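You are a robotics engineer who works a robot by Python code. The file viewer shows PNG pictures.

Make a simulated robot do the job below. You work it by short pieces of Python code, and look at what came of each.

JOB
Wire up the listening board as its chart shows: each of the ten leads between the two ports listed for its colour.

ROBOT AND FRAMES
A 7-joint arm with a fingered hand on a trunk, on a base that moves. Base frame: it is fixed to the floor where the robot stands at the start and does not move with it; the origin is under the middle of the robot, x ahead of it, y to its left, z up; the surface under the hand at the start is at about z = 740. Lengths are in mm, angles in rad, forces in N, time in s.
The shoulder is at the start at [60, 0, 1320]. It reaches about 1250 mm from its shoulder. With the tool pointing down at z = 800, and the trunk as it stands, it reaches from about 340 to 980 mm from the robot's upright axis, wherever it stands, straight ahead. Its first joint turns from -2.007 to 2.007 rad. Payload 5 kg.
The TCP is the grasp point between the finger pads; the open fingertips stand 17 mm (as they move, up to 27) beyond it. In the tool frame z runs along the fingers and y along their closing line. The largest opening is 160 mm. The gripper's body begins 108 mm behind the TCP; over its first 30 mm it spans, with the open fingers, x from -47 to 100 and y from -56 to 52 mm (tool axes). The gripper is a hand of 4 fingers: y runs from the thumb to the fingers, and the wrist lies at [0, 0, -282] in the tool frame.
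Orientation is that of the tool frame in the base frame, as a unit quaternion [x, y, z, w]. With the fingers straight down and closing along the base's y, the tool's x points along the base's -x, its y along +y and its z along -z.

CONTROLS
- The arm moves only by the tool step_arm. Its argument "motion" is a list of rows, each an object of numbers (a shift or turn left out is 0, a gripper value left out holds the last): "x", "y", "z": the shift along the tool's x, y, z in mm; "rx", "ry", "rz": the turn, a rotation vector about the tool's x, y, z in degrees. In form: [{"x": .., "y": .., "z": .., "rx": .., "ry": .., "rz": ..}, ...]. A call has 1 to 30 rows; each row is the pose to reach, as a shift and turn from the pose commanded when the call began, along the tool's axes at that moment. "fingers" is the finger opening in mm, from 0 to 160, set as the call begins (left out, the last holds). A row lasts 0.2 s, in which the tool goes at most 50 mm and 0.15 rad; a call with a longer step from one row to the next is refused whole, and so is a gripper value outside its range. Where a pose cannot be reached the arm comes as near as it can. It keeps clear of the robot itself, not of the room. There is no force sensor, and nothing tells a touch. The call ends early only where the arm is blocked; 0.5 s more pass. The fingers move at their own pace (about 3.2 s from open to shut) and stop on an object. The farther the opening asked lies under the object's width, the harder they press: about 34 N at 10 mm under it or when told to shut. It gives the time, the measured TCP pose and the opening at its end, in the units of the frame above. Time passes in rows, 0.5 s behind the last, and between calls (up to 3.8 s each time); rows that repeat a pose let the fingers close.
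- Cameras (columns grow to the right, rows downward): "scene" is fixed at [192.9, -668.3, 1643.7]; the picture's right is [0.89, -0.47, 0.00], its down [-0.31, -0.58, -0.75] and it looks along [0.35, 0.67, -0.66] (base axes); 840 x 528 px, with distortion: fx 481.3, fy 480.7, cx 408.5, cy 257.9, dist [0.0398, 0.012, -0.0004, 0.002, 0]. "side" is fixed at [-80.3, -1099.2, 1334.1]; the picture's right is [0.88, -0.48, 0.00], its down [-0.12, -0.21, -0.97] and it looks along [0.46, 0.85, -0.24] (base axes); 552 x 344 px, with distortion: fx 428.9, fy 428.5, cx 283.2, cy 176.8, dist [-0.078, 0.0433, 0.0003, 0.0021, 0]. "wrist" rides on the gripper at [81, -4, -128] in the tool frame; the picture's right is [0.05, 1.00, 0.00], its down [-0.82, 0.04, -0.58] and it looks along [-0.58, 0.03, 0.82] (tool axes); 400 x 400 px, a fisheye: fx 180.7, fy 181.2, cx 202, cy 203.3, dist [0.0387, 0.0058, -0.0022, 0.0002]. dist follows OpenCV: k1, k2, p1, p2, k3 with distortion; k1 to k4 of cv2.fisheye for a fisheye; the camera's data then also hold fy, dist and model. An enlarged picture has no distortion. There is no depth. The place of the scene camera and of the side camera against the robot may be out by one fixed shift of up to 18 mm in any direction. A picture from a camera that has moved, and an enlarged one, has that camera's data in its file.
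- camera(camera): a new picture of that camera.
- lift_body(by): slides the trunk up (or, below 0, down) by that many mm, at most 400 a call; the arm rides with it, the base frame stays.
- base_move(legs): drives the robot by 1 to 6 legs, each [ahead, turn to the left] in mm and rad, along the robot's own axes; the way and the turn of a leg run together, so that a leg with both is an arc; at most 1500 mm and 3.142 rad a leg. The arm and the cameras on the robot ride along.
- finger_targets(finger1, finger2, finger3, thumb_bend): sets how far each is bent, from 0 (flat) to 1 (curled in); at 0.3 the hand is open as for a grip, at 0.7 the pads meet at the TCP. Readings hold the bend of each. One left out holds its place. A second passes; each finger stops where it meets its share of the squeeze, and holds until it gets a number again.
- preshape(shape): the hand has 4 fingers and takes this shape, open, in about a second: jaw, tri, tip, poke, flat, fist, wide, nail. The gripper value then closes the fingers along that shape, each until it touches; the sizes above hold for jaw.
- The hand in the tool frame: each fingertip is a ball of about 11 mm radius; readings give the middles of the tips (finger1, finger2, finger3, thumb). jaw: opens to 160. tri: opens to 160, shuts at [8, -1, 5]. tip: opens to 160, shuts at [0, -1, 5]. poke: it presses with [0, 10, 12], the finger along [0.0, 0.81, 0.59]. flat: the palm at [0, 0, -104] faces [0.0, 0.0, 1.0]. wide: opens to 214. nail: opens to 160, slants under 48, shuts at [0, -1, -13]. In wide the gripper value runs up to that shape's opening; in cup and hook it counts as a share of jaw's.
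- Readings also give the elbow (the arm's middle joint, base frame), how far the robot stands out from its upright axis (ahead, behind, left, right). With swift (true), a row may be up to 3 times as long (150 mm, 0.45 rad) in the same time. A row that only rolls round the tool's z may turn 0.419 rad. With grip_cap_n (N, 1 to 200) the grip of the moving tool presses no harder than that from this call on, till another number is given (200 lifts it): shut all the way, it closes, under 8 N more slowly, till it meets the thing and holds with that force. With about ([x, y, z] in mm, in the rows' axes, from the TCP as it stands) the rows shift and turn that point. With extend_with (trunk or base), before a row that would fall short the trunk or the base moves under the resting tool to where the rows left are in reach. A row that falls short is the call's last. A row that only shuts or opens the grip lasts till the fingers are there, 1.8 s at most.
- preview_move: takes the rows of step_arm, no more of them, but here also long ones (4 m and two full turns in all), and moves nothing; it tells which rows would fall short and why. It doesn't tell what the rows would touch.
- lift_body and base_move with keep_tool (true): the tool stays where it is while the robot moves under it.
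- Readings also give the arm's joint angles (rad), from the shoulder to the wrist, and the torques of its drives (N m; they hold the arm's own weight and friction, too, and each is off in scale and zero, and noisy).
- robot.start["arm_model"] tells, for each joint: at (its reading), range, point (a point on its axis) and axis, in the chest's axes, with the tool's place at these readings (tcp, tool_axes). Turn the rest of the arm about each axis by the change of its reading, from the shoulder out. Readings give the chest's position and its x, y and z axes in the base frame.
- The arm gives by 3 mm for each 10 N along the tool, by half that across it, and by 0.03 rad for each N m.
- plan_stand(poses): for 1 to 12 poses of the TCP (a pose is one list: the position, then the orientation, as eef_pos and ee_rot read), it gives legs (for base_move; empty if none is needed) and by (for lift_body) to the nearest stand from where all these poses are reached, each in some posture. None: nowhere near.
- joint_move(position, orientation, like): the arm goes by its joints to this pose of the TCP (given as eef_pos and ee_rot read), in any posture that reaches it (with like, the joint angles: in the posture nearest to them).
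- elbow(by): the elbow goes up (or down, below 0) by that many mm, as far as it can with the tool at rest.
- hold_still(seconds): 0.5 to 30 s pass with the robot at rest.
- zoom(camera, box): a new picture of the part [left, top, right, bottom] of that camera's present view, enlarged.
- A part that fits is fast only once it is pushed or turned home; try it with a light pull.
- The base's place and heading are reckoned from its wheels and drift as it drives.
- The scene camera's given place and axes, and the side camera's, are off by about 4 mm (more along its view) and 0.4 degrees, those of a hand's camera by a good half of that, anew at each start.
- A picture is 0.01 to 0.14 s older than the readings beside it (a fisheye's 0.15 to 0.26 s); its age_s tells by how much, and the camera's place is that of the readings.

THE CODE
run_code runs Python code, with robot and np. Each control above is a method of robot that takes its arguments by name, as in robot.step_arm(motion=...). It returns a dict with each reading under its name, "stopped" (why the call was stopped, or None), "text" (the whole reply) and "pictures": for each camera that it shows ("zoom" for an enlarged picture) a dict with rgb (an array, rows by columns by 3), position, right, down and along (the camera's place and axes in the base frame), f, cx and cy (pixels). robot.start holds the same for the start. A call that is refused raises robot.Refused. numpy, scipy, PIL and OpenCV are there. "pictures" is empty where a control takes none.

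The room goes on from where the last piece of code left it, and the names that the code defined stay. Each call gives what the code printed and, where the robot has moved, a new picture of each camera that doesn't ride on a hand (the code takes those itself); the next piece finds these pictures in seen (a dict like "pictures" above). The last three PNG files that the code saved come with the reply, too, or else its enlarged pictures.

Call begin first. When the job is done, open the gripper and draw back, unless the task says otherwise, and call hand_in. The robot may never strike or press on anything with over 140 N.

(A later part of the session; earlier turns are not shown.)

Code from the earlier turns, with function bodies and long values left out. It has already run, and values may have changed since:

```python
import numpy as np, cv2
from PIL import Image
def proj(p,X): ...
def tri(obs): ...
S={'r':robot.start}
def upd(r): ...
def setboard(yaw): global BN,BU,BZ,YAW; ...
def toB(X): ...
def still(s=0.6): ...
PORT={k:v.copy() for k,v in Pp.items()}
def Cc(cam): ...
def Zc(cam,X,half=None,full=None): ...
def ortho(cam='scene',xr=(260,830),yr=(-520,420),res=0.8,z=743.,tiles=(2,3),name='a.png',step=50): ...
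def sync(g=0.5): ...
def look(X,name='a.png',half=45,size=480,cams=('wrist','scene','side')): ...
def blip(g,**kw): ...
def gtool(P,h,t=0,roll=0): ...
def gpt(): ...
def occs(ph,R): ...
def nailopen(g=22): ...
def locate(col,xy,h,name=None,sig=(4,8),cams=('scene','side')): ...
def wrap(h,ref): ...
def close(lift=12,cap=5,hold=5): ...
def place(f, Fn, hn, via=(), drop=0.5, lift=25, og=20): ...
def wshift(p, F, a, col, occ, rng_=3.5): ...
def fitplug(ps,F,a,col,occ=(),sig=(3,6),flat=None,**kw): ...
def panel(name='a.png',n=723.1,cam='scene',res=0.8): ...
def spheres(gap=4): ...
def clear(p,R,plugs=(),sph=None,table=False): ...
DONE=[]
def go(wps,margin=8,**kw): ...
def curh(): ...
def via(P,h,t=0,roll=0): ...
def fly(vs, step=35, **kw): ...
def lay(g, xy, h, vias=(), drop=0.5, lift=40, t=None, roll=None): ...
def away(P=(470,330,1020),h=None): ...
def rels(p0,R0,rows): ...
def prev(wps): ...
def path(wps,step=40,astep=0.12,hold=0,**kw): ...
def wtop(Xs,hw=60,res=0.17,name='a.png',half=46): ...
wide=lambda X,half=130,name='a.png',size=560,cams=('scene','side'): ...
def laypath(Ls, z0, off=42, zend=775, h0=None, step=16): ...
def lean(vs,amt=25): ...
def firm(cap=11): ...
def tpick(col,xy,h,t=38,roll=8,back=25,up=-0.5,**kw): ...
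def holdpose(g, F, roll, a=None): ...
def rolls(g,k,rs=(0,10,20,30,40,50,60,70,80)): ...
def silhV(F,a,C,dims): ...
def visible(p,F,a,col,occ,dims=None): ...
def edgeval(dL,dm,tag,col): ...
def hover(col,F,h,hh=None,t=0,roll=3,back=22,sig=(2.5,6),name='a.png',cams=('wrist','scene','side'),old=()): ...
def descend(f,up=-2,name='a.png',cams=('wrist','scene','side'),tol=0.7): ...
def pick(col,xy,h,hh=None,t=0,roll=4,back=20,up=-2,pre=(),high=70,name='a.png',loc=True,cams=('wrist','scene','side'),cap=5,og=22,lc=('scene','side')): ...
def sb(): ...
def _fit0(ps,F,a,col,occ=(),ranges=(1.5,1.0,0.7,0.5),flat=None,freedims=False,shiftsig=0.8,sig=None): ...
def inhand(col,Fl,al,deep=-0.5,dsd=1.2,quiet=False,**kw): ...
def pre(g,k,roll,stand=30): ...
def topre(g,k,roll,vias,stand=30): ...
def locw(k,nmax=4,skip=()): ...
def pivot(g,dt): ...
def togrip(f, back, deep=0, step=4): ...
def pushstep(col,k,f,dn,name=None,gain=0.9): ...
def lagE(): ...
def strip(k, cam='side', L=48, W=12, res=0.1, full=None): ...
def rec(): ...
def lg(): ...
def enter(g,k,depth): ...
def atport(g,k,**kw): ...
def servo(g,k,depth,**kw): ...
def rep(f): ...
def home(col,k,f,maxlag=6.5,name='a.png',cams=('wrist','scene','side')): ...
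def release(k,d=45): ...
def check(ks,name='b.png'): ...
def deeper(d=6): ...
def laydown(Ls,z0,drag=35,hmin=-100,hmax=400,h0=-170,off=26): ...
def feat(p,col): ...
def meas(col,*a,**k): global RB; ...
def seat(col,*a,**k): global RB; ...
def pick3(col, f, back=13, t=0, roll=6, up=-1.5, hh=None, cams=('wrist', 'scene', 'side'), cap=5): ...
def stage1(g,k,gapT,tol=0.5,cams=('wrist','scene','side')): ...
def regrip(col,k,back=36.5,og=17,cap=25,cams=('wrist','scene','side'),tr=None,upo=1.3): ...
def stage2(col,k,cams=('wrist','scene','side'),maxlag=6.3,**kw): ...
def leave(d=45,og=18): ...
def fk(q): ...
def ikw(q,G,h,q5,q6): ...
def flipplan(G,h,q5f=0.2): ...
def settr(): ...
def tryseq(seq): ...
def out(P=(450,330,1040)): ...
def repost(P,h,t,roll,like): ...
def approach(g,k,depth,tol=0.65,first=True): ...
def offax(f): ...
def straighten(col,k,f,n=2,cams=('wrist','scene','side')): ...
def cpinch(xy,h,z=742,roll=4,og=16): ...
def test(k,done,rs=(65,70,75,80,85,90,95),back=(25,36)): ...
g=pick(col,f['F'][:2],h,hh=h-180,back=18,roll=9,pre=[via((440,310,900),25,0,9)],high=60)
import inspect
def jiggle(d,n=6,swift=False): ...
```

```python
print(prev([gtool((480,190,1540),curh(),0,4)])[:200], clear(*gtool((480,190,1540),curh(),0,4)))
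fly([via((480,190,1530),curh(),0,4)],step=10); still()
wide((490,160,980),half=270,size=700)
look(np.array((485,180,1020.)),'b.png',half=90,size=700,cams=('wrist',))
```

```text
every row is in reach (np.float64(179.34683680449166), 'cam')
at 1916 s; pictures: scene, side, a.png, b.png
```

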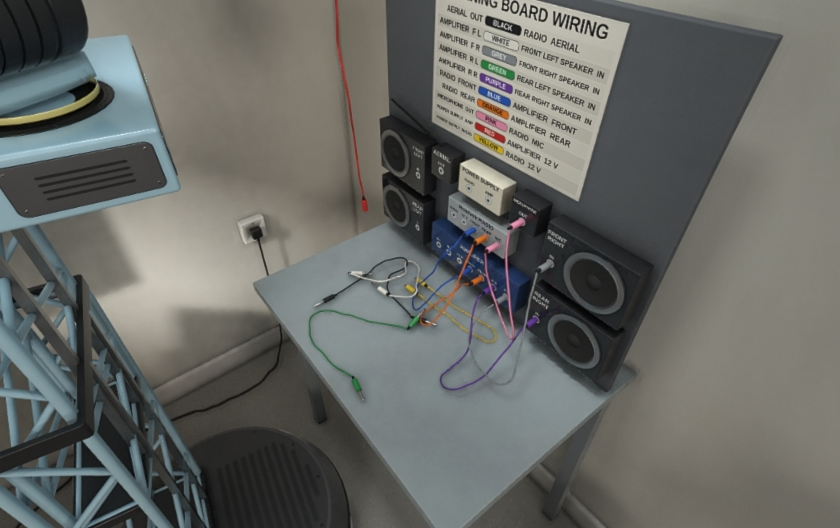

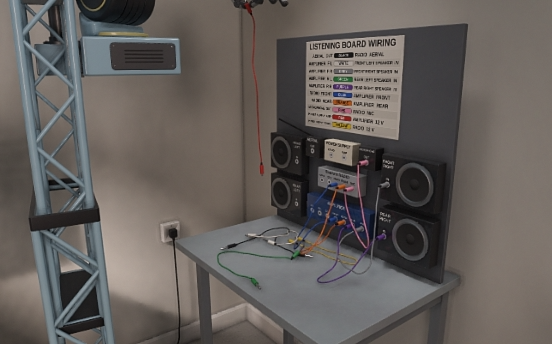

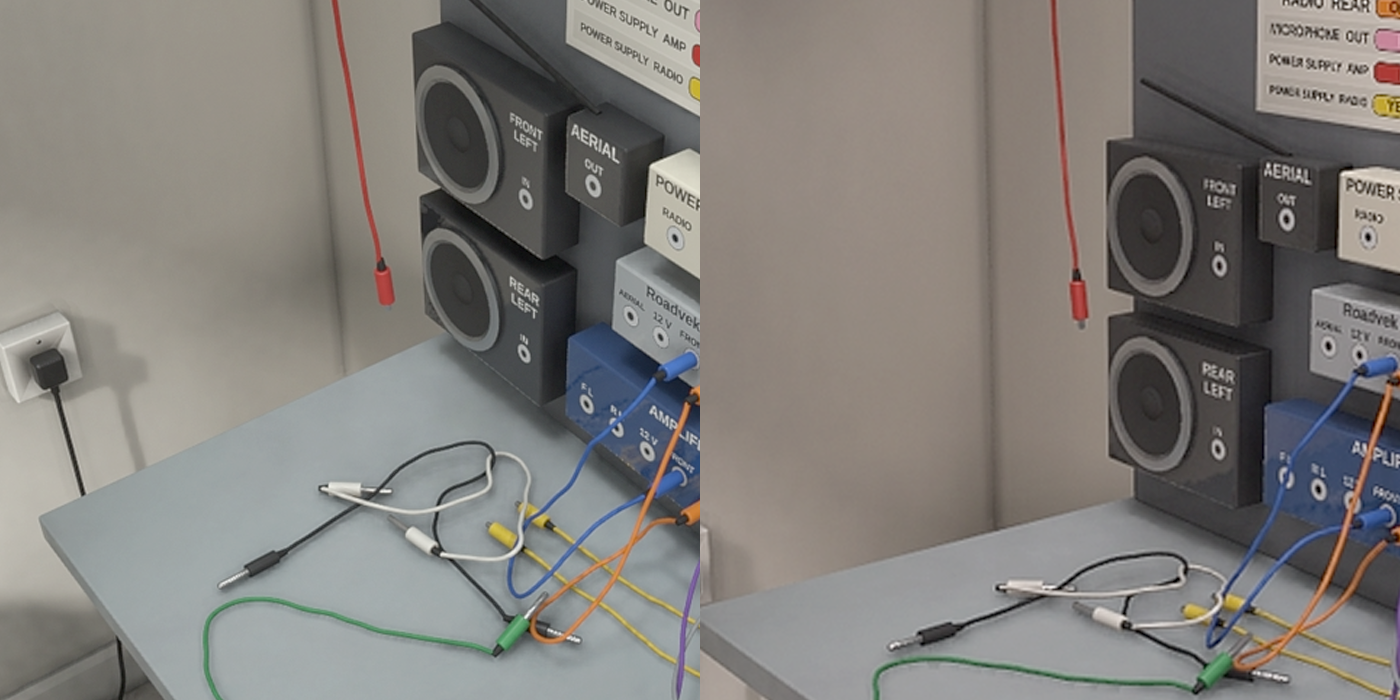

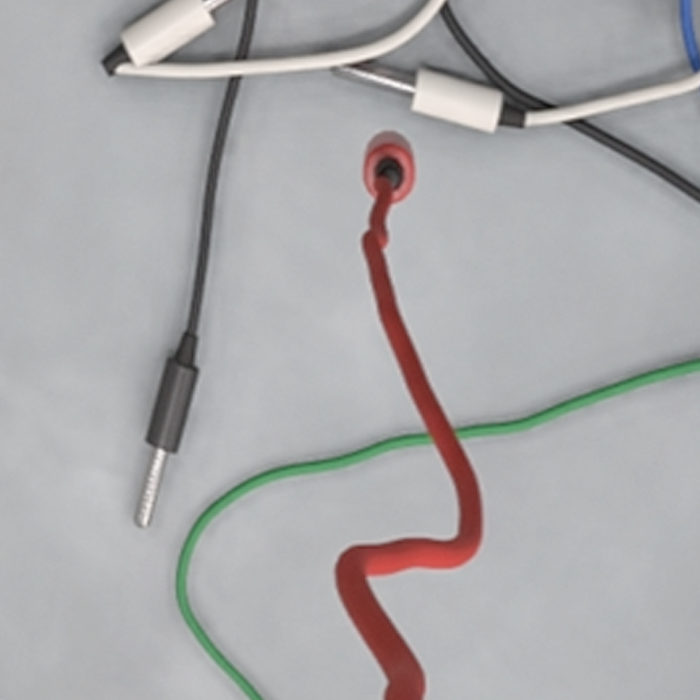

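```python
ortho(yr=(-450,470),name='a.png');
for k in ('a12','psA','aRL','aFL','RLs','r12','psR','rAer','aer','FLs'):
    print(k,PORT[k].round(0)); test(k,DONE,rs=(60,70,75,80,85,90,95,100))
print(g['Fl'],g['al'],g['hh'],g['ph'])
```

```text
a12 [720.  80. 843.]
a12: 60:-10 f1  70:4 f3  75:-2 f3  80:1 f3  85:6 f1  90:6 f1  95:6 f1  100:-12 wrist  
psA [ 732.   11. 1062.]
psA: 60:26 thumb  70:26 cam  75:26 cam  80:26 cam  85:26 cam  90:23 thumb  95:19 thumb  100:15 thumb  
aRL [713. 119. 843.]
aRL: 60:6 f1  70:6 f1  75:6 f1  80:6 f1  85:7 f1  90:13 f1  95:7 wrist  100:-12 wrist  
aFL [707. 159. 843.]
aFL: 60:6 f1  70:10 f1  75:18 f1  80:26 cam  85:26 cam  90:23 f1  95:7 wrist  100:-12 wrist  
RLs [691. 247. 845.]
RLs: 60:10 f1  70:6 f1  75:6 f1  80:6 f1  85:6 f1  90:6 f1  95:6 f1  100:-10 wrist  
r12 [721.  76. 967.]
r12: 60:6 f1  70:6 f1  75:6 f1  80:6 f1  85:6 f1  90:6 f1  95:11 f1  100:6 f1  
psR [ 722.   70. 1062.]
psR: 60:26 thumb  70:26 thumb  75:26 thumb  80:26 thumb  85:26 cam  90:26 cam  95:26 cam  100:26 thumb  
rAer [715. 111. 967.]
rAer: 60:6 f1  70:6 f1  75:7 f1  80:10 f1  85:6 f1  90:6 f1  95:6 f1  100:6 f1  
aer [ 706.  163. 1063.]
aer: 60:26 thumb  70:26 thumb  75:26 cam  80:26 cam  85:26 cam  90:26 cam  95:26 cam  100:26 cam  
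FLs [ 691.  247. 1010.]
FLs: 60:21 f1  70:26 cam  75:26 cam  80:25 f1  85:23 f1  90:21 f1  95:19 f1  100:17 f1  
[-18.   -1.7  -3.8] [-1.  0.  0.] 28.59130989376365 208.59130989376365
at 1918 s; pictures: a.png
```

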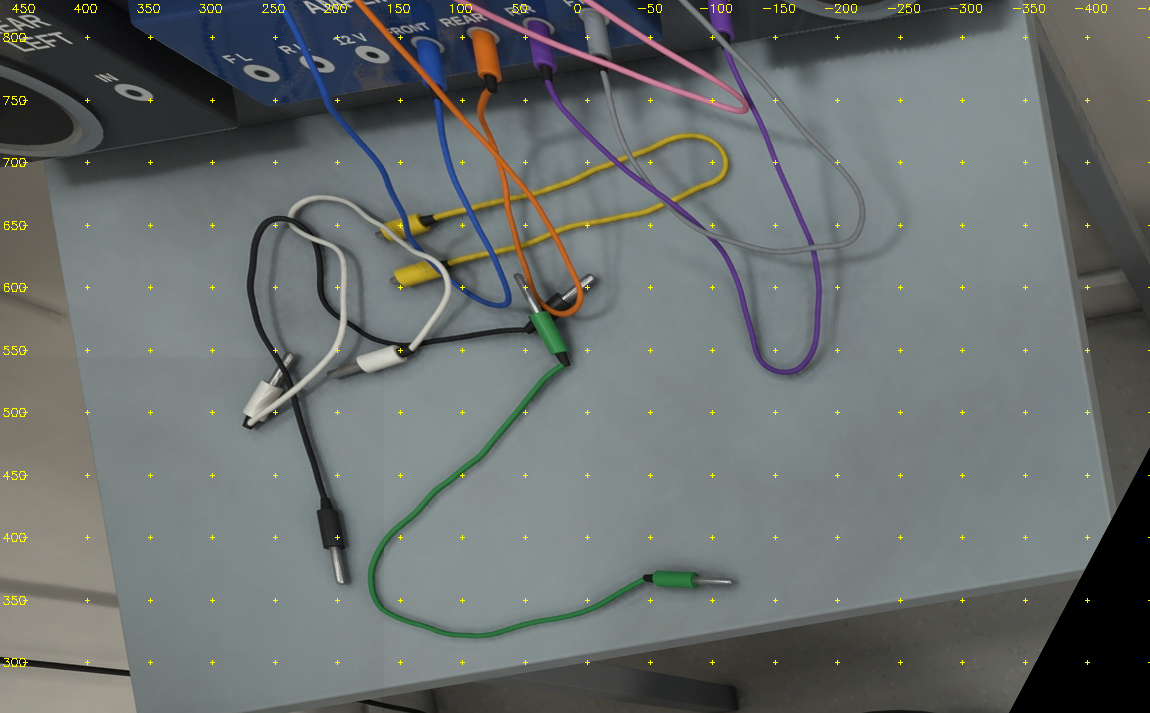

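```python
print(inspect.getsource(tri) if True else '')
look(np.array((640,90,820.)),'b.png',half=130,size=620,cams=('wrist','scene','side'))
```

```text
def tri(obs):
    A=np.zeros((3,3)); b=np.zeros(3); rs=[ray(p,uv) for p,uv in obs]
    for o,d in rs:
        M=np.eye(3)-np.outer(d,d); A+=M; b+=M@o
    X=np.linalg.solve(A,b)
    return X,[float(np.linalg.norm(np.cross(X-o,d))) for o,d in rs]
at 1918 s; pictures: b.png
```

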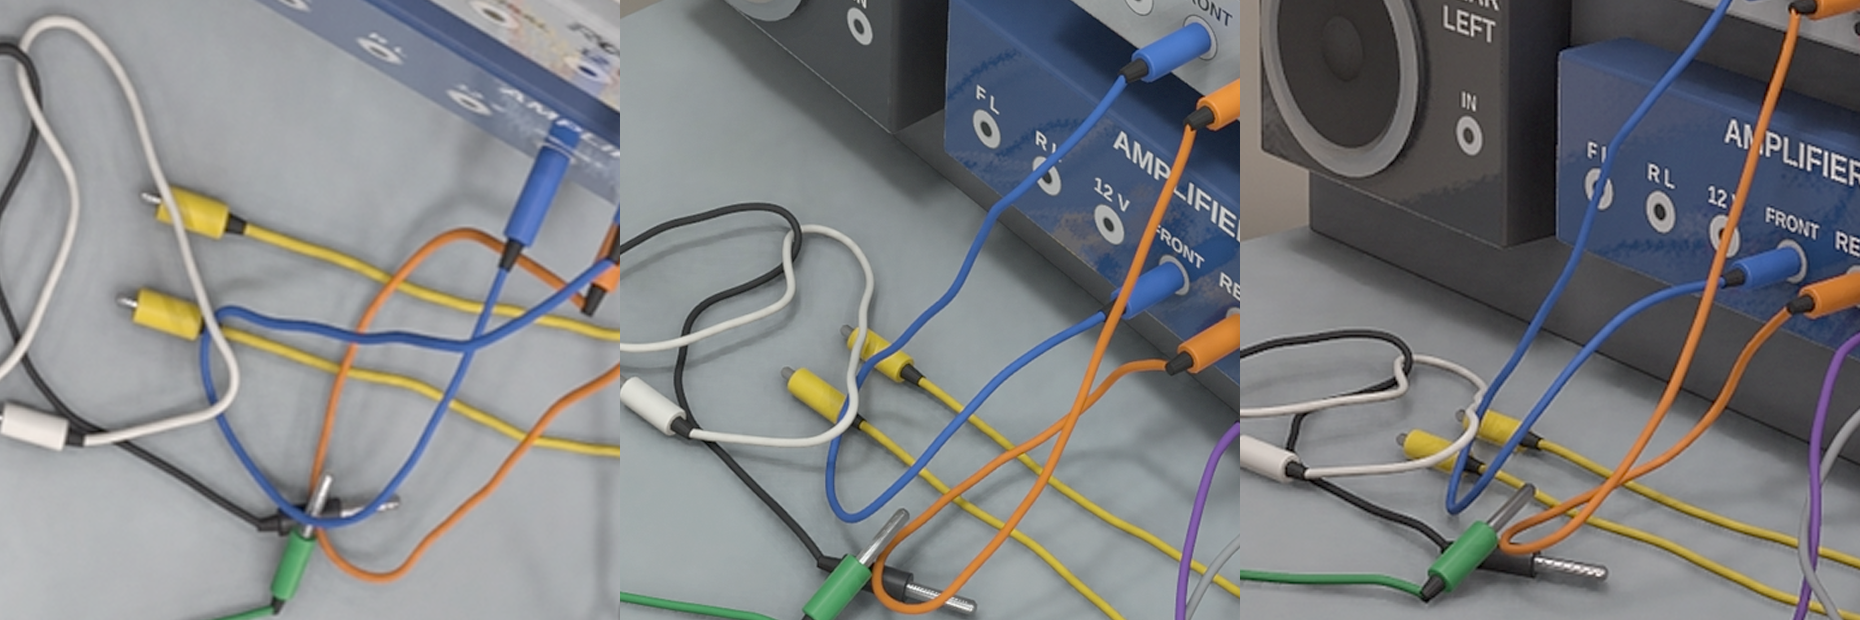

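```python
ps=[Zc(c,np.array((640,70,850.)),half=170) for c in ('wrist','scene','side')]
def hsvmask(p,col):
    h=cv2.cvtColor(cv2.GaussianBlur(p['rgb'],(0,0),1),cv2.COLOR_RGB2HSV).astype(int); H,Sa,V=h[...,0],h[...,1],h[...,2]
    rg={'blue':(103,120,120,100),'orange':(7,18,130,120),'green':(55,85,90,60),'yellow':(21,34,110,110),'red':(-6,5,120,70),'purple':(128,150,80,60)}[col]
    H=np.where(H>170,H-180,H)
    return (H>=rg[0])&(H<=rg[1])&(Sa>rg[2])&(V>rg[3])
def carve(ps,col,n=(540,715),u=(-160,80),z=(742,980),res=2.5,dil=2):
    Gd=np.stack(np.meshgrid(np.arange(*n,res),np.arange(*u,res),np.arange(*z,res),indexing='ij'),-1).reshape(-1,3)
    X=Gd[:,:1]*BN+Gd[:,1:2]*BU+Gd[:,2:]*BZ; ok=np.ones(len(X),bool)
    for p in ps:
        m=cv2.dilate(hsvmask(p,col).astype(np.uint8),np.ones((2*dil+1,)*2,np.uint8)); i=np.where(ok)[0]; uv=np.round(proj(p,X[i])).astype(int)
        ins=(uv[:,0]>=0)&(uv[:,1]>=0)&(uv[:,0]<m.shape[1])&(uv[:,1]<m.shape[0]); v=np.zeros(len(i),bool); v[ins]=m[uv[ins,1],uv[ins,0]]>0; ok[i]=v
    return Gd[ok]
def plot3(sets,name='a.png',n=(520,730),u=(-180,100),z=(740,1000),s=2.5):
    W=int((u[1]-u[0])*s); A=np.full((int((n[1]-n[0])*s),W,3),255,np.uint8); Bm=np.full((int((z[1]-z[0])*s),W,3),255,np.uint8); C=np.full((int((z[1]-z[0])*s),int((n[1]-n[0])*s),3),255,np.uint8)
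    for im,(a,fa),(b,fb) in ((A,(u,-1),(n,-1)),(Bm,(u,-1),(z,-1)),(C,(n,1),(z,-1))):
        for v in range(int(np.ceil(a[0]/40)*40),a[1],40):
            x=int(((a[1]-v) if fa<0 else (v-a[0]))*s); im[:,x]=220; cv2.putText(im,str(v),(x,12),0,0.4,(0,0,0),1)
        for v in range(int(np.ceil(b[0]/40)*40),b[1],40):
            y=min(int((b[1]-v)*s),im.shape[0]-1); im[y]=220; cv2.putText(im,str(v),(0,y),0,0.4,(0,0,0),1)
    for P,c in sets:
        for q in P:
            cv2.circle(A,(int((u[1]-q[1])*s),int((n[1]-q[0])*s)),2,c,-1); cv2.circle(Bm,(int((u[1]-q[1])*s),int((z[1]-q[2])*s)),2,c,-1); cv2.circle(C,(int((q[0]-n[0])*s),int((z[1]-q[2])*s)),2,c,-1)
    for k in PORT:
        q=toB(PORT[k]); cv2.circle(Bm,(int((u[1]-q[1])*s),int((z[1]-q[2])*s)),8,(0,0,0),1)
    Hh=max(A.shape[0],Bm.shape[0]); pad=lambda im: np.pad(im,((0,Hh-im.shape[0]),(0,6),(0,0)))
    Image.fromarray(np.hstack([pad(A),pad(Bm),pad(C)])).save(name)
Pb=carve(ps,'blue',n=(520,700),dil=4); Po=carve(ps,'orange',n=(520,700),dil=4); print(len(Pb),len(Po))
plot3([(Pb,(0,60,255)),(Po,(255,130,0))])
```

```text
90 0
at 1918 s; pictures: a.png
```

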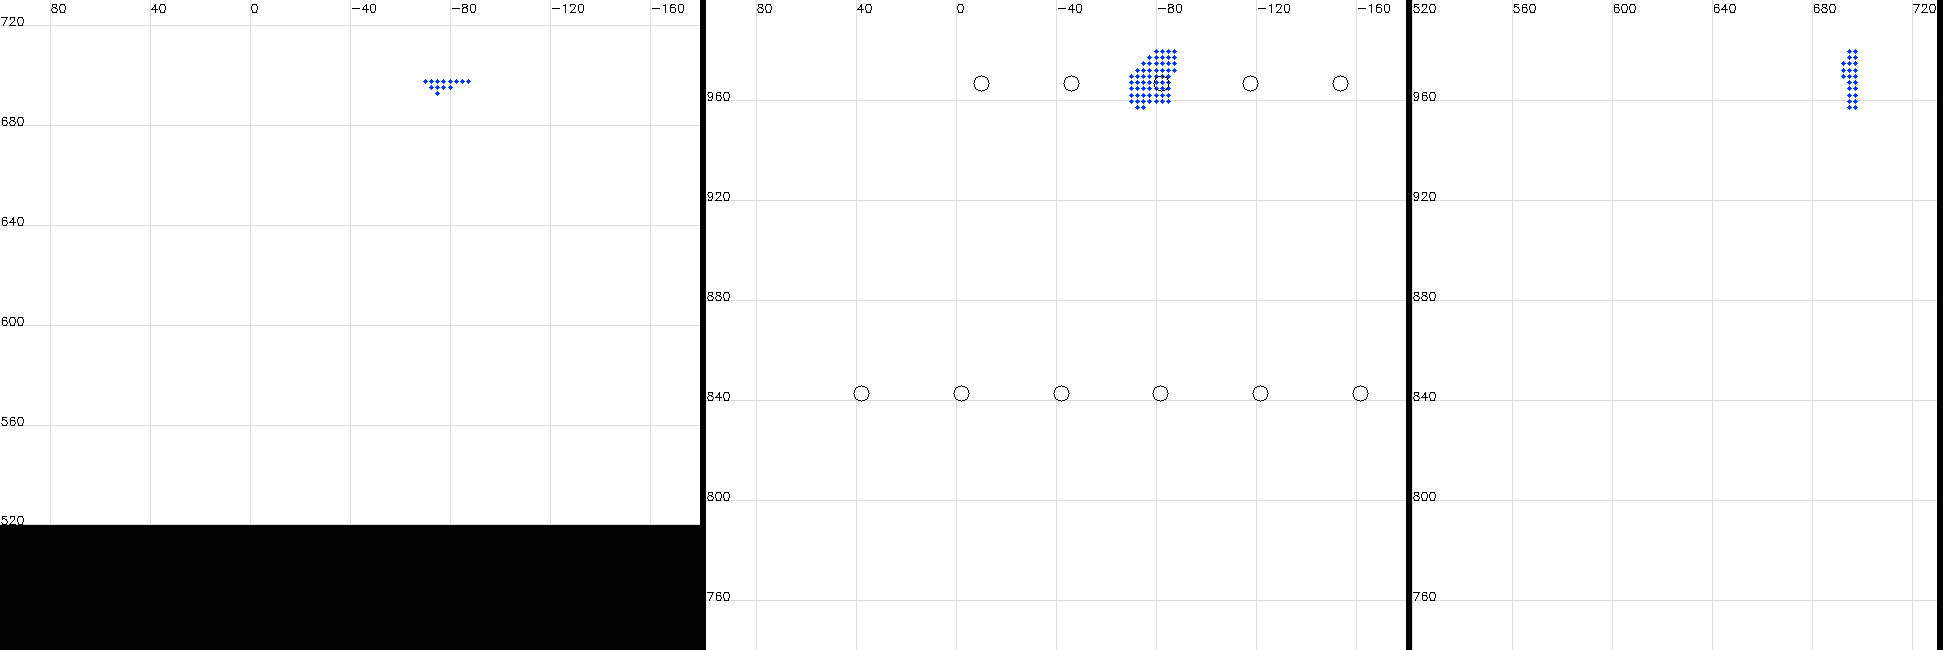

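```python
def hsvmask(p,col):
    h=cv2.cvtColor(p['rgb'],cv2.COLOR_RGB2HSV).astype(int); H,Sa,V=h[...,0],h[...,1],h[...,2]
    rg={'blue':(103,125,70,70),'orange':(5,18,85,90),'green':(50,85,60,50),'yellow':(21,36,80,90),'red':(-8,5,90,60),'purple':(128,150,60,60)}[col]
    H=np.where(H>170,H-180,H)
    return (H>=rg[0])&(H<=rg[1])&(Sa>rg[2])&(V>rg[3])
def carve(ps,col,n=(540,715),u=(-160,80),z=(742,980),res=2.5,tol=(9,2.5,2.5)):
    Gd=np.stack(np.meshgrid(np.arange(*n,res),np.arange(*u,res),np.arange(*z,res),indexing='ij'),-1).reshape(-1,3)
    X=Gd[:,:1]*BN+Gd[:,1:2]*BU+Gd[:,2:]*BZ; ok=np.ones(len(X),bool)
    for p,t in zip(ps,tol):
        m=cv2.distanceTransform((~hsvmask(p,col)).astype(np.uint8),cv2.DIST_L2,3); i=np.where(ok)[0]; uv=np.round(proj(p,X[i])).astype(int)
        ins=(uv[:,0]>=0)&(uv[:,1]>=0)&(uv[:,0]<m.shape[1])&(uv[:,1]<m.shape[0]); v=np.zeros(len(i),bool); v[ins]=m[uv[ins,1],uv[ins,0]]*np.linalg.norm(X[i][ins]-p['position'],axis=1)/p['f']<t; ok[i]=v
    return Gd[ok]
Pb=carve(ps,'blue',n=(520,700)); Po=carve(ps,'orange',n=(520,700)); print(len(Pb),len(Po),[p['rgb'].shape for p in ps])
plot3([(Pb,(0,60,255)),(Po,(255,130,0))])
ims=[]
for p in ps:
    im=p['rgb'].copy(); im[hsvmask(p,'blue')]=(0,255,255); im[hsvmask(p,'orange')]=(255,0,255)
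    for k in PORT:
        uv=proj(p,PORT[k][None])[0]; cv2.circle(im,(int(uv[0]),int(uv[1])),3,(255,0,0),1)
    ims.append(cv2.resize(im,(600,int(600*im.shape[0]/im.shape[1]))))
Hh=max(i.shape[0] for i in ims); Image.fromarray(np.hstack([np.pad(i,((0,Hh-i.shape[0]),(0,0),(0,0))) for i in ims])).save('b.png')
```

```text
1317 93 [(400, 400, 3), (526, 840, 3), (347, 552, 3)]
at 1918 s; pictures: a.png, b.png
```

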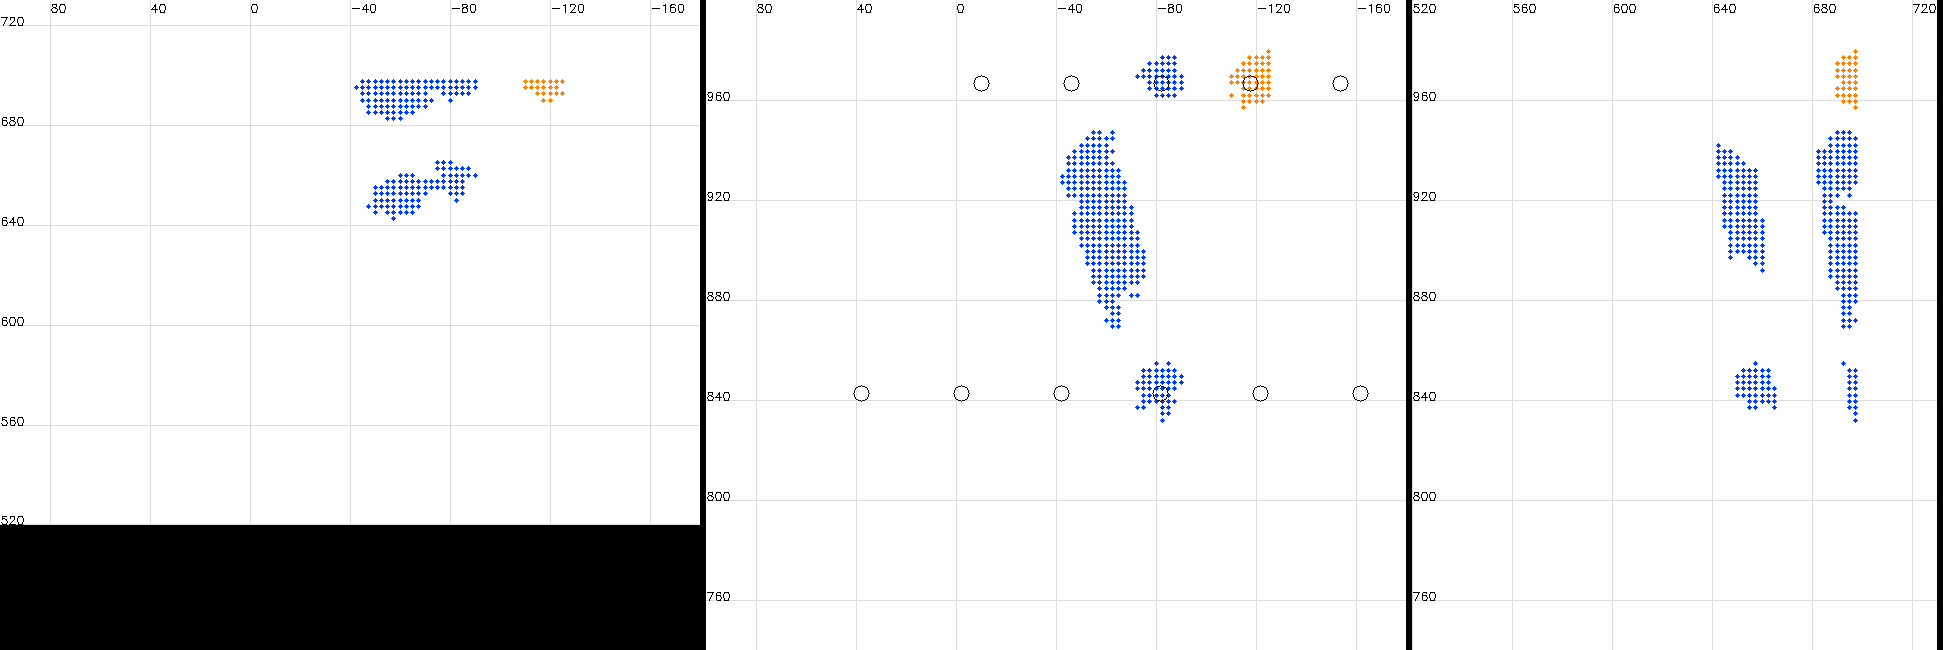

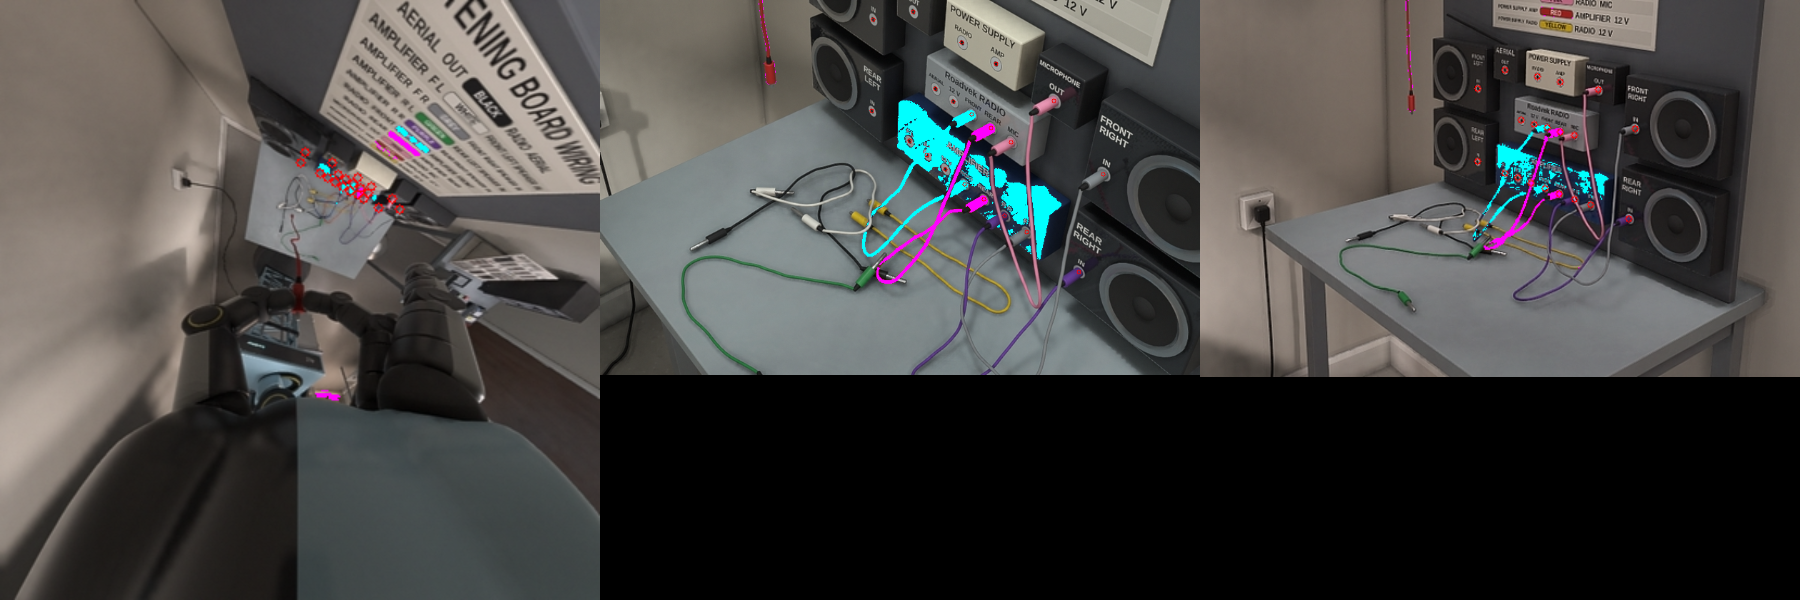

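```python
def zps(X,mm=160,cams=('wrist','scene','side')):
    out=[]
    for c in cams:
        p=Cc(c); d=np.linalg.norm(np.array(X)-p['position']); out.append(Zc(c,np.array(X,float),half=max(33,p['f']*mm/d*(0.7 if c!='wrist' else 1))))
    return out
ps=zps((640,60,850),190)
Pb=carve(ps,'blue',n=(520,680),tol=(6,2.5,2.5)); Po=carve(ps,'orange',n=(520,700),tol=(6,2.5,2.5)); print(len(Pb),len(Po))
plot3([(Pb,(0,60,255)),(Po,(255,130,0))])
```

```text
6002 2268
at 1918 s; pictures: a.png
```

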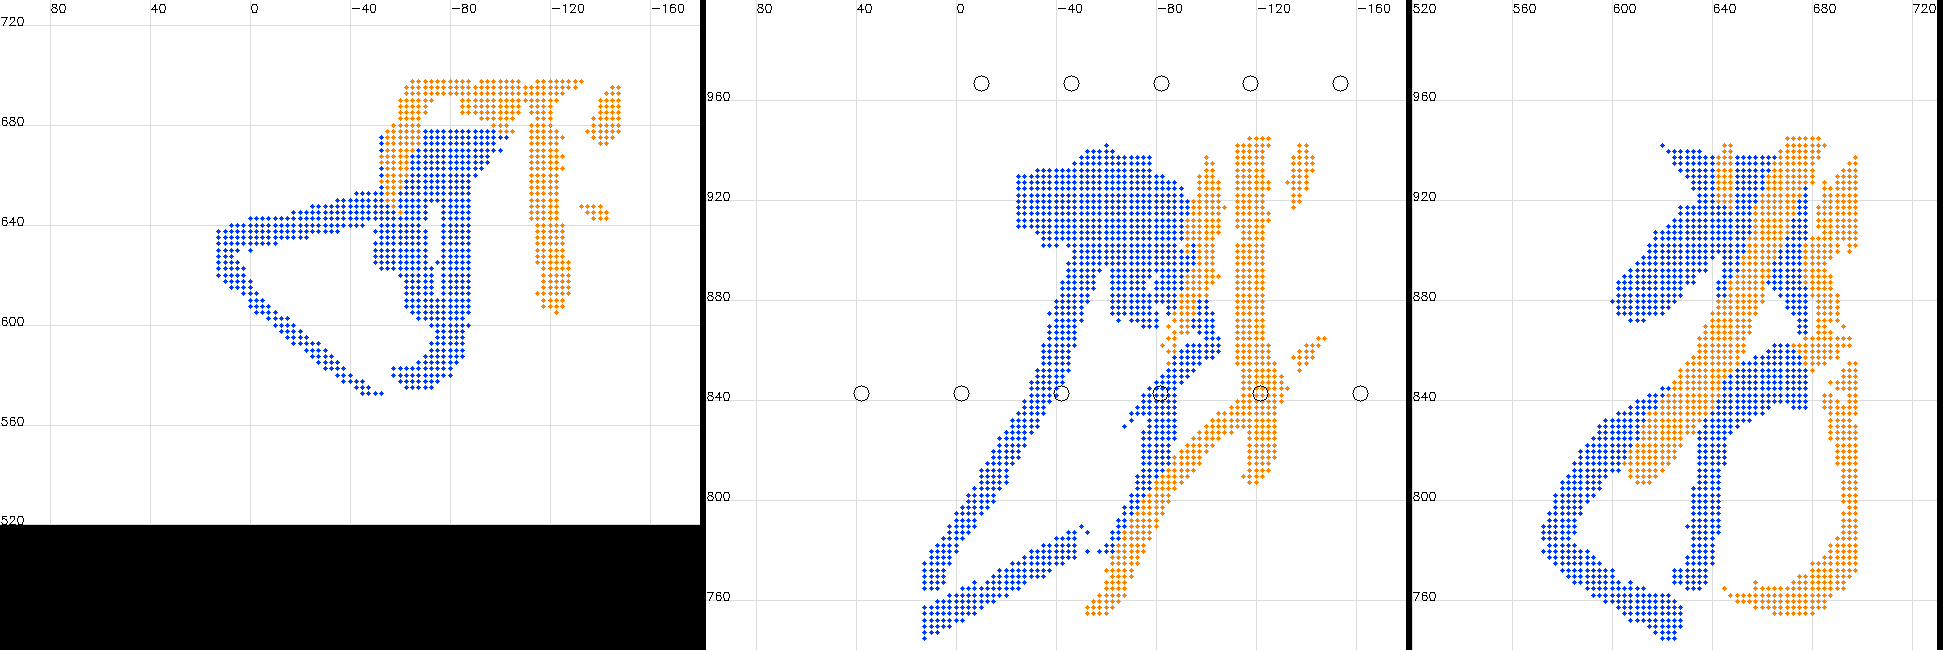

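```python
D=list(DONE)+['a12','psA']; rs=(60,70,75,80,85,90,93)
for k,ex in (('r12',[]),('psR',['r12']),('aRL',['r12','psR']),('aRL',['r12','psR','rAer','aer']),('aFL',['r12','aRL']),('aFL',['r12','aRL','rAer']),('aFL',['r12','aRL','RLs']),('RLs',['aFL','aRL','FLs']),('rAer',['r12','psR','aRL','aFL','RLs']),('rAer',['r12','psR','aRL','aFL','RLs','FLs']),('aer',['psR','rAer','FLs']),('r12',['aRL','aFL','RLs','FLs'])):
    print(ex,end=' '); test(k,D+ex,rs=rs)
```

```text
[] r12: 60:1 f3  70:6 f1  75:6 f1  80:6 f1  85:6 f1  90:6 f1  93:8 f1  
['r12'] psR: 60:26 thumb  70:26 thumb  75:26 thumb  80:26 thumb  85:26 cam  90:26 cam  93:26 cam  
['r12', 'psR'] aRL: 60:-10 f1  70:2 f3  75:-2 f3  80:4 f3  85:7 f1  90:13 f1  93:14 wrist  
['r12', 'psR', 'rAer', 'aer'] aRL: 60:-10 f1  70:-11 f1  75:-9 f1  80:0 f1  85:2 f3  90:-2 f3  93:-1 f3  
['r12', 'aRL'] aFL: 60:6 f1  70:10 f1  75:18 f1  80:26 cam  85:26 cam  90:23 f1  93:14 wrist  
['r12', 'aRL', 'rAer'] aFL: 60:-6 f1  70:0 f3  75:-0 f3  80:8 f3  85:18 f3  90:23 f1  93:14 wrist  
['r12', 'aRL', 'RLs'] aFL: 60:6 f1  70:10 f1  75:18 f1  80:20 palm  85:18 palm  90:17 palm  93:14 wrist  
['aFL', 'aRL', 'FLs'] RLs: 60:10 f1  70:6 f1  75:6 f1  80:6 f1  85:6 f1  90:6 f1  93:6 f1  
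['r12', 'psR', 'aRL', 'aFL', 'RLs'] rAer: 60:6 f1  70:6 f1  75:7 f1  80:10 f1  85:6 f1  90:6 f1  93:6 f1  
['r12', 'psR', 'aRL', 'aFL', 'RLs', 'FLs'] rAer: 60:6 f1  70:-15 cam  75:-11 cam  80:0 cam  85:6 f1  90:6 f1  93:6 f1  
['psR', 'rAer', 'FLs'] aer: 60:14 thumb  70:13 thumb  75:13 thumb  80:14 thumb  85:15 thumb  90:17 thumb  93:18 thumb  
['aRL', 'aFL', 'RLs', 'FLs'] r12: 60:1 f3  70:6 f1  75:3 cam  80:6 cam  85:6 f1  90:6 f1  93:8 f1
at 1918 s; pictures: none, as the robot has not moved
```

```python
fly([via((470,60,1440),60,0,4),via((495,-160,1330),105,0,4)],step=20); still(); sync(1)
print(S['r']['joint angles'],S['r']['elbow'])
wide((495,-160,800),half=100,size=500)
```

```text
[1.503, 1.112, 1.567, 2.327, 1.876, -1.204, -2.618] [128.9, -444.4, 1740.4]
at 1924 s; pictures: scene, side, a.png
```

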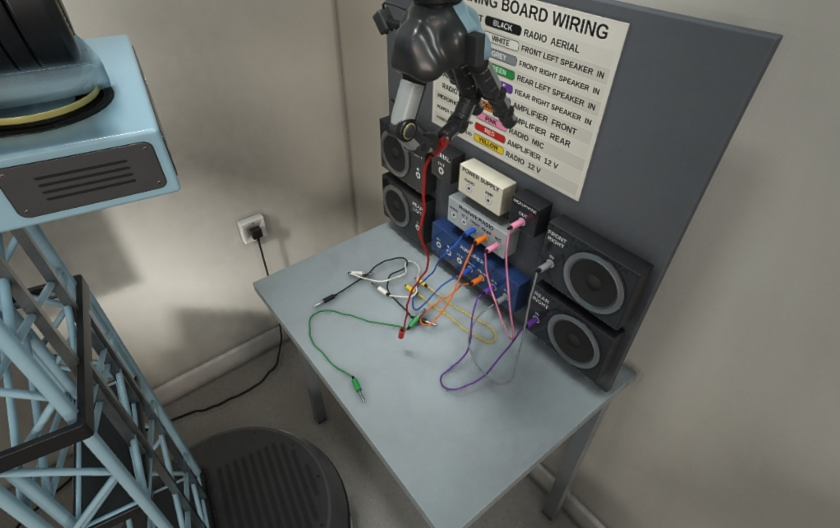

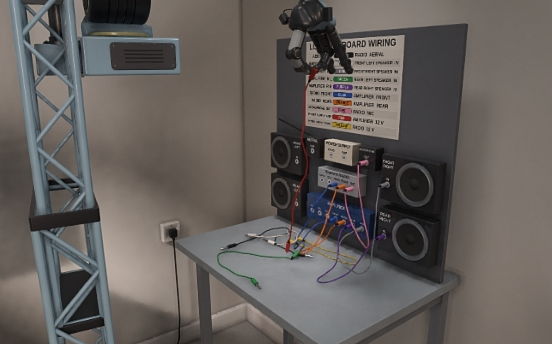

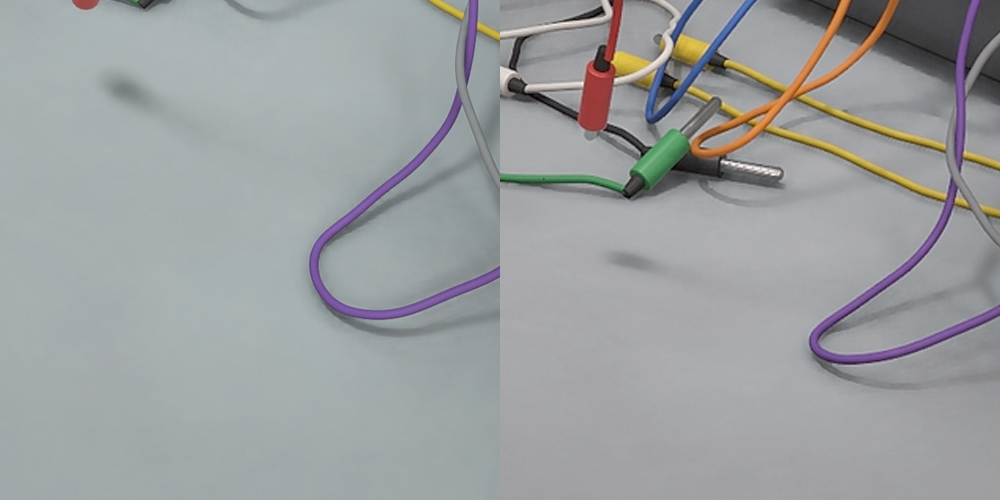

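```python
upd(robot.hold_still(seconds=3))
def hang(col,z=(742,900),r=90):
    c=toB(gpt()); ps=zps((*gpt()[:2],(z[0]+z[1])/2),170,cams=('scene','side'))
    P=carve(ps,col,n=(c[0]-r,c[0]+r),u=(c[1]-r,c[1]+r),z=z,res=2,tol=(0.8,0.8)); X=P[:,:1]*BN+P[:,1:2]*BU+P[:,2:]*BZ
    lo=X[X[:,2]<np.percentile(X[:,2],15)]; return lo.mean(0),X[:,2].min(),len(X)
print(hang('red')); upd(robot.hold_still(seconds=0.7)); print(hang('red'))
```

```text
(array([515.5, -90.2, 777.7]), np.float64(752.0), 7241)
(array([515.4, -90.3, 777.7]), np.float64(752.0), 7236)
at 1932 s; pictures: scene, side, 6660_zoom.png, 6664_zoom.png, 6667_zoom.png
```

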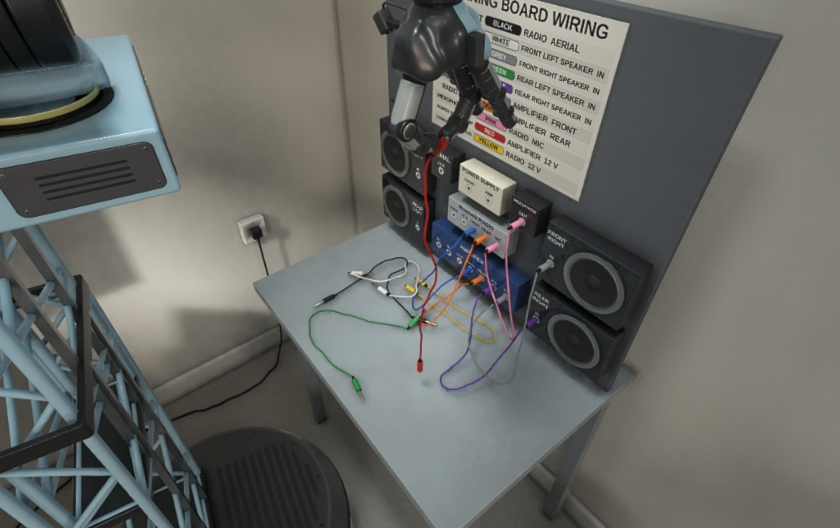

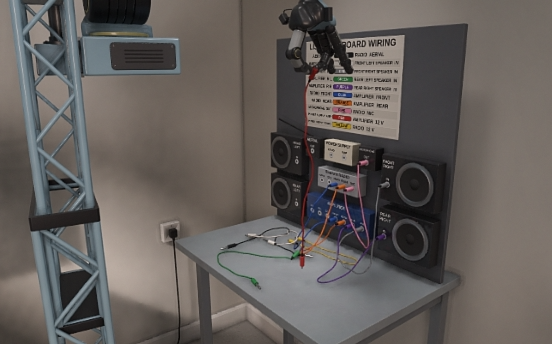

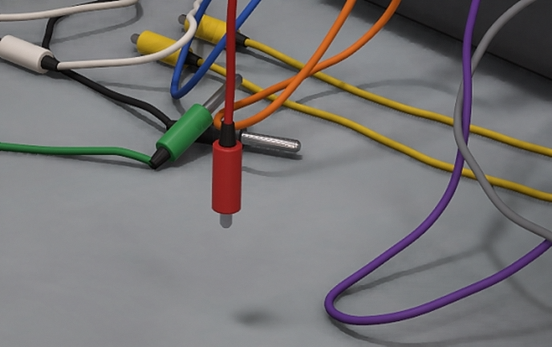

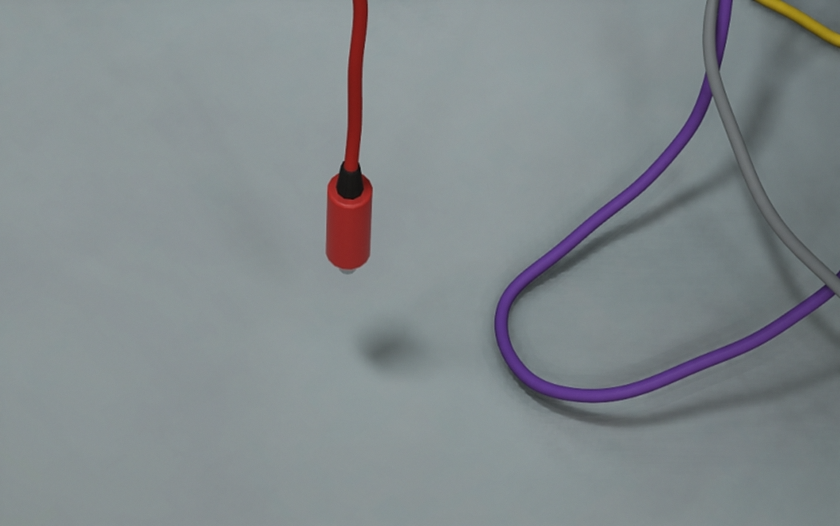

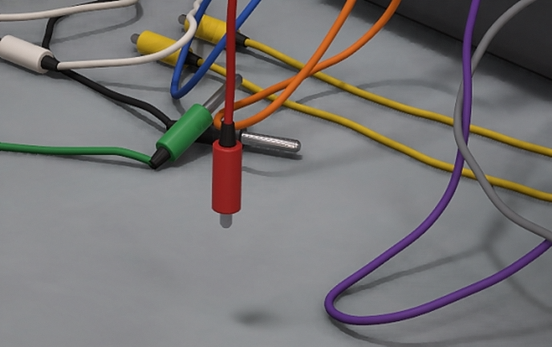

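```python
def hang(col,z=820):
    ps=zps((*gpt()[:2],z),170,cams=('scene','side')); ob=[]
    for p in ps:
        m=cv2.erode(hsvmask(p,col).astype(np.uint8),np.ones((9,9),np.uint8)); n_,lab,st,cen=cv2.connectedComponentsWithStats(m); i=1+st[1:,4].argmax(); ob.append((p,cen[i]))
    return tri(ob)
C,e=hang('red'); print(C,e)
off=C[:2]-gpt()[:2]; dz=C[2]-15-9.5-740; print(off,dz)
P0=np.r_[np.array([492,-150.])-off,gpt()[2]]; fly([via(P0,105,0,4)],step=8); upd(robot.hold_still(seconds=2)); C,e=hang('red'); print(C,e)
P0[2]-=C[2]-24.5-740+2; print(P0)
d=np.array([-0.26,0.966,0])
vs=[via(P0,105,0,4)]+[via(P0+d*s+[0,0,z],105,0,4) for s,z in ((50,-8),(100,-25),(150,-60),(205,-130))]
fly(vs[:1],step=8); fly(vs[1:],step=18); still(); print(gpt(),S['r']['joint angles'])
wide((470,-80,780),half=160,size=600)
```

```text
[ 488.3 -135.8  809.1] [0.026818421469804343, 0.02681842146999571]
[-8.1 25.7] 44.62280328575582
[ 488.2 -136.1  809.5] [0.03101298404526374, 0.03101298404535032]
[ 500.1 -175.7 1285.9]
[ 446.8   22.3 1155.9] [1.016, 1.302, 1.194, 2.52, 1.349, -1.107, -1.888]
at 1941 s; pictures: scene, side, a.png
```

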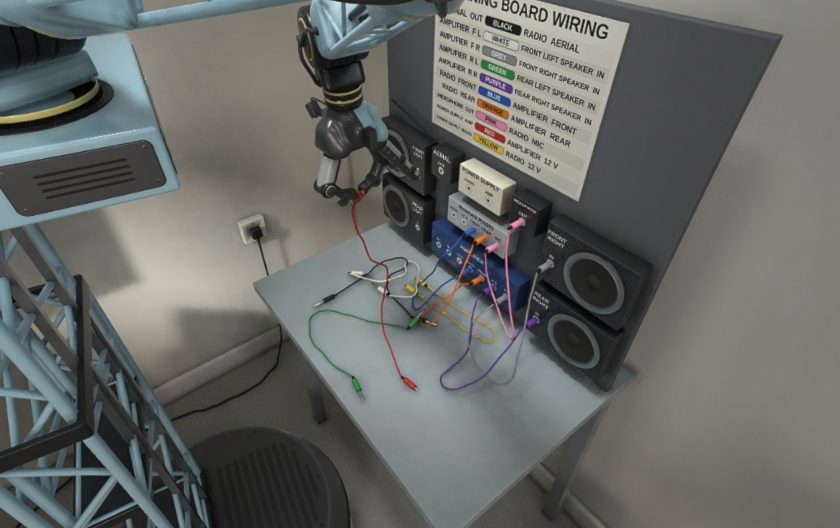

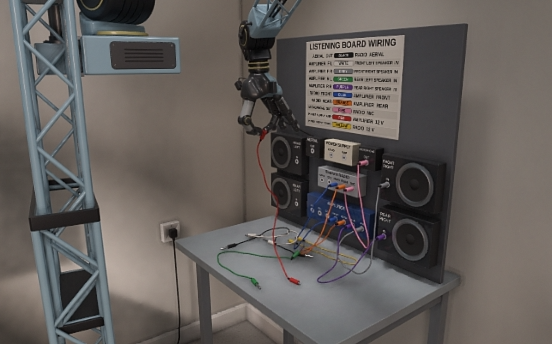

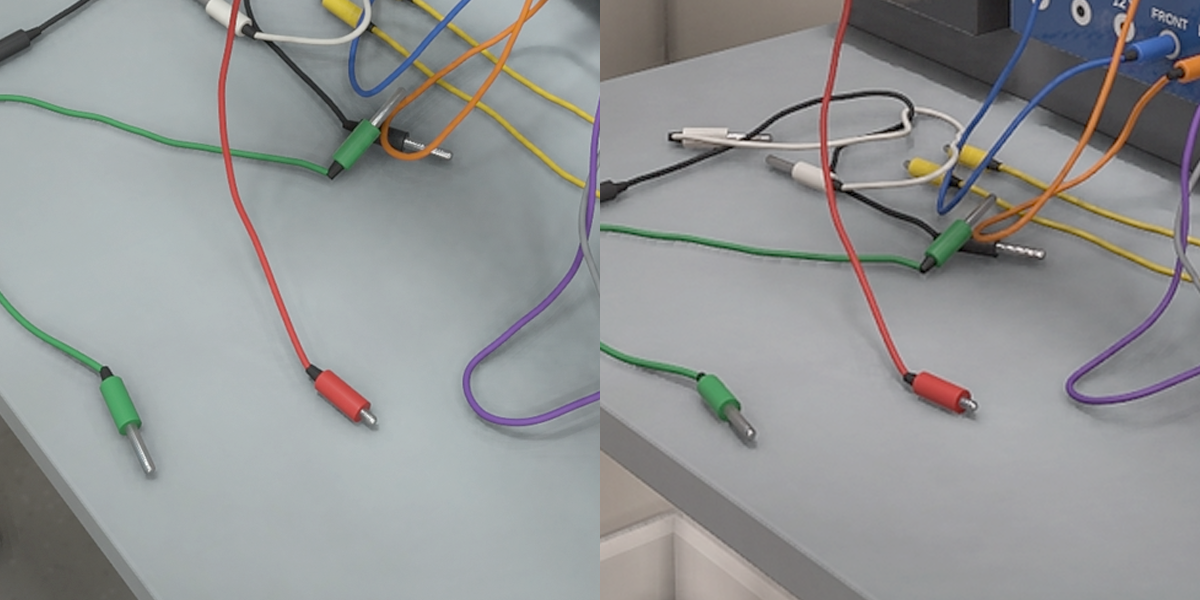

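```python
vs=lean([via((425,85,1060),105,0,4),via((385,80,990),105,0,4),via((375,10,935),105,0,4),via((385,-75,865),105,0,4)])
fly(vs,step=18); still()
g['hh']=curh(); g['ph']=g['hh']+180
lay(g,(420,-205),285,[((405,-150,800),285)],drop=0.5); 
fly([via((450,-100,950),60,0,4),via((450,200,1040),0,10,10)],step=35); still(); sync(1); print(S['r']['joint angles'],S['r']['elbow'])
ortho(yr=(-450,470),name='a.png');
```

```text
[0.522, 1.838, 1.197, 2.318, 0.998, -1.705, 0.276] [498.5, -201.8, 1369.0]
at 1963 s; pictures: scene, side, a.png
```

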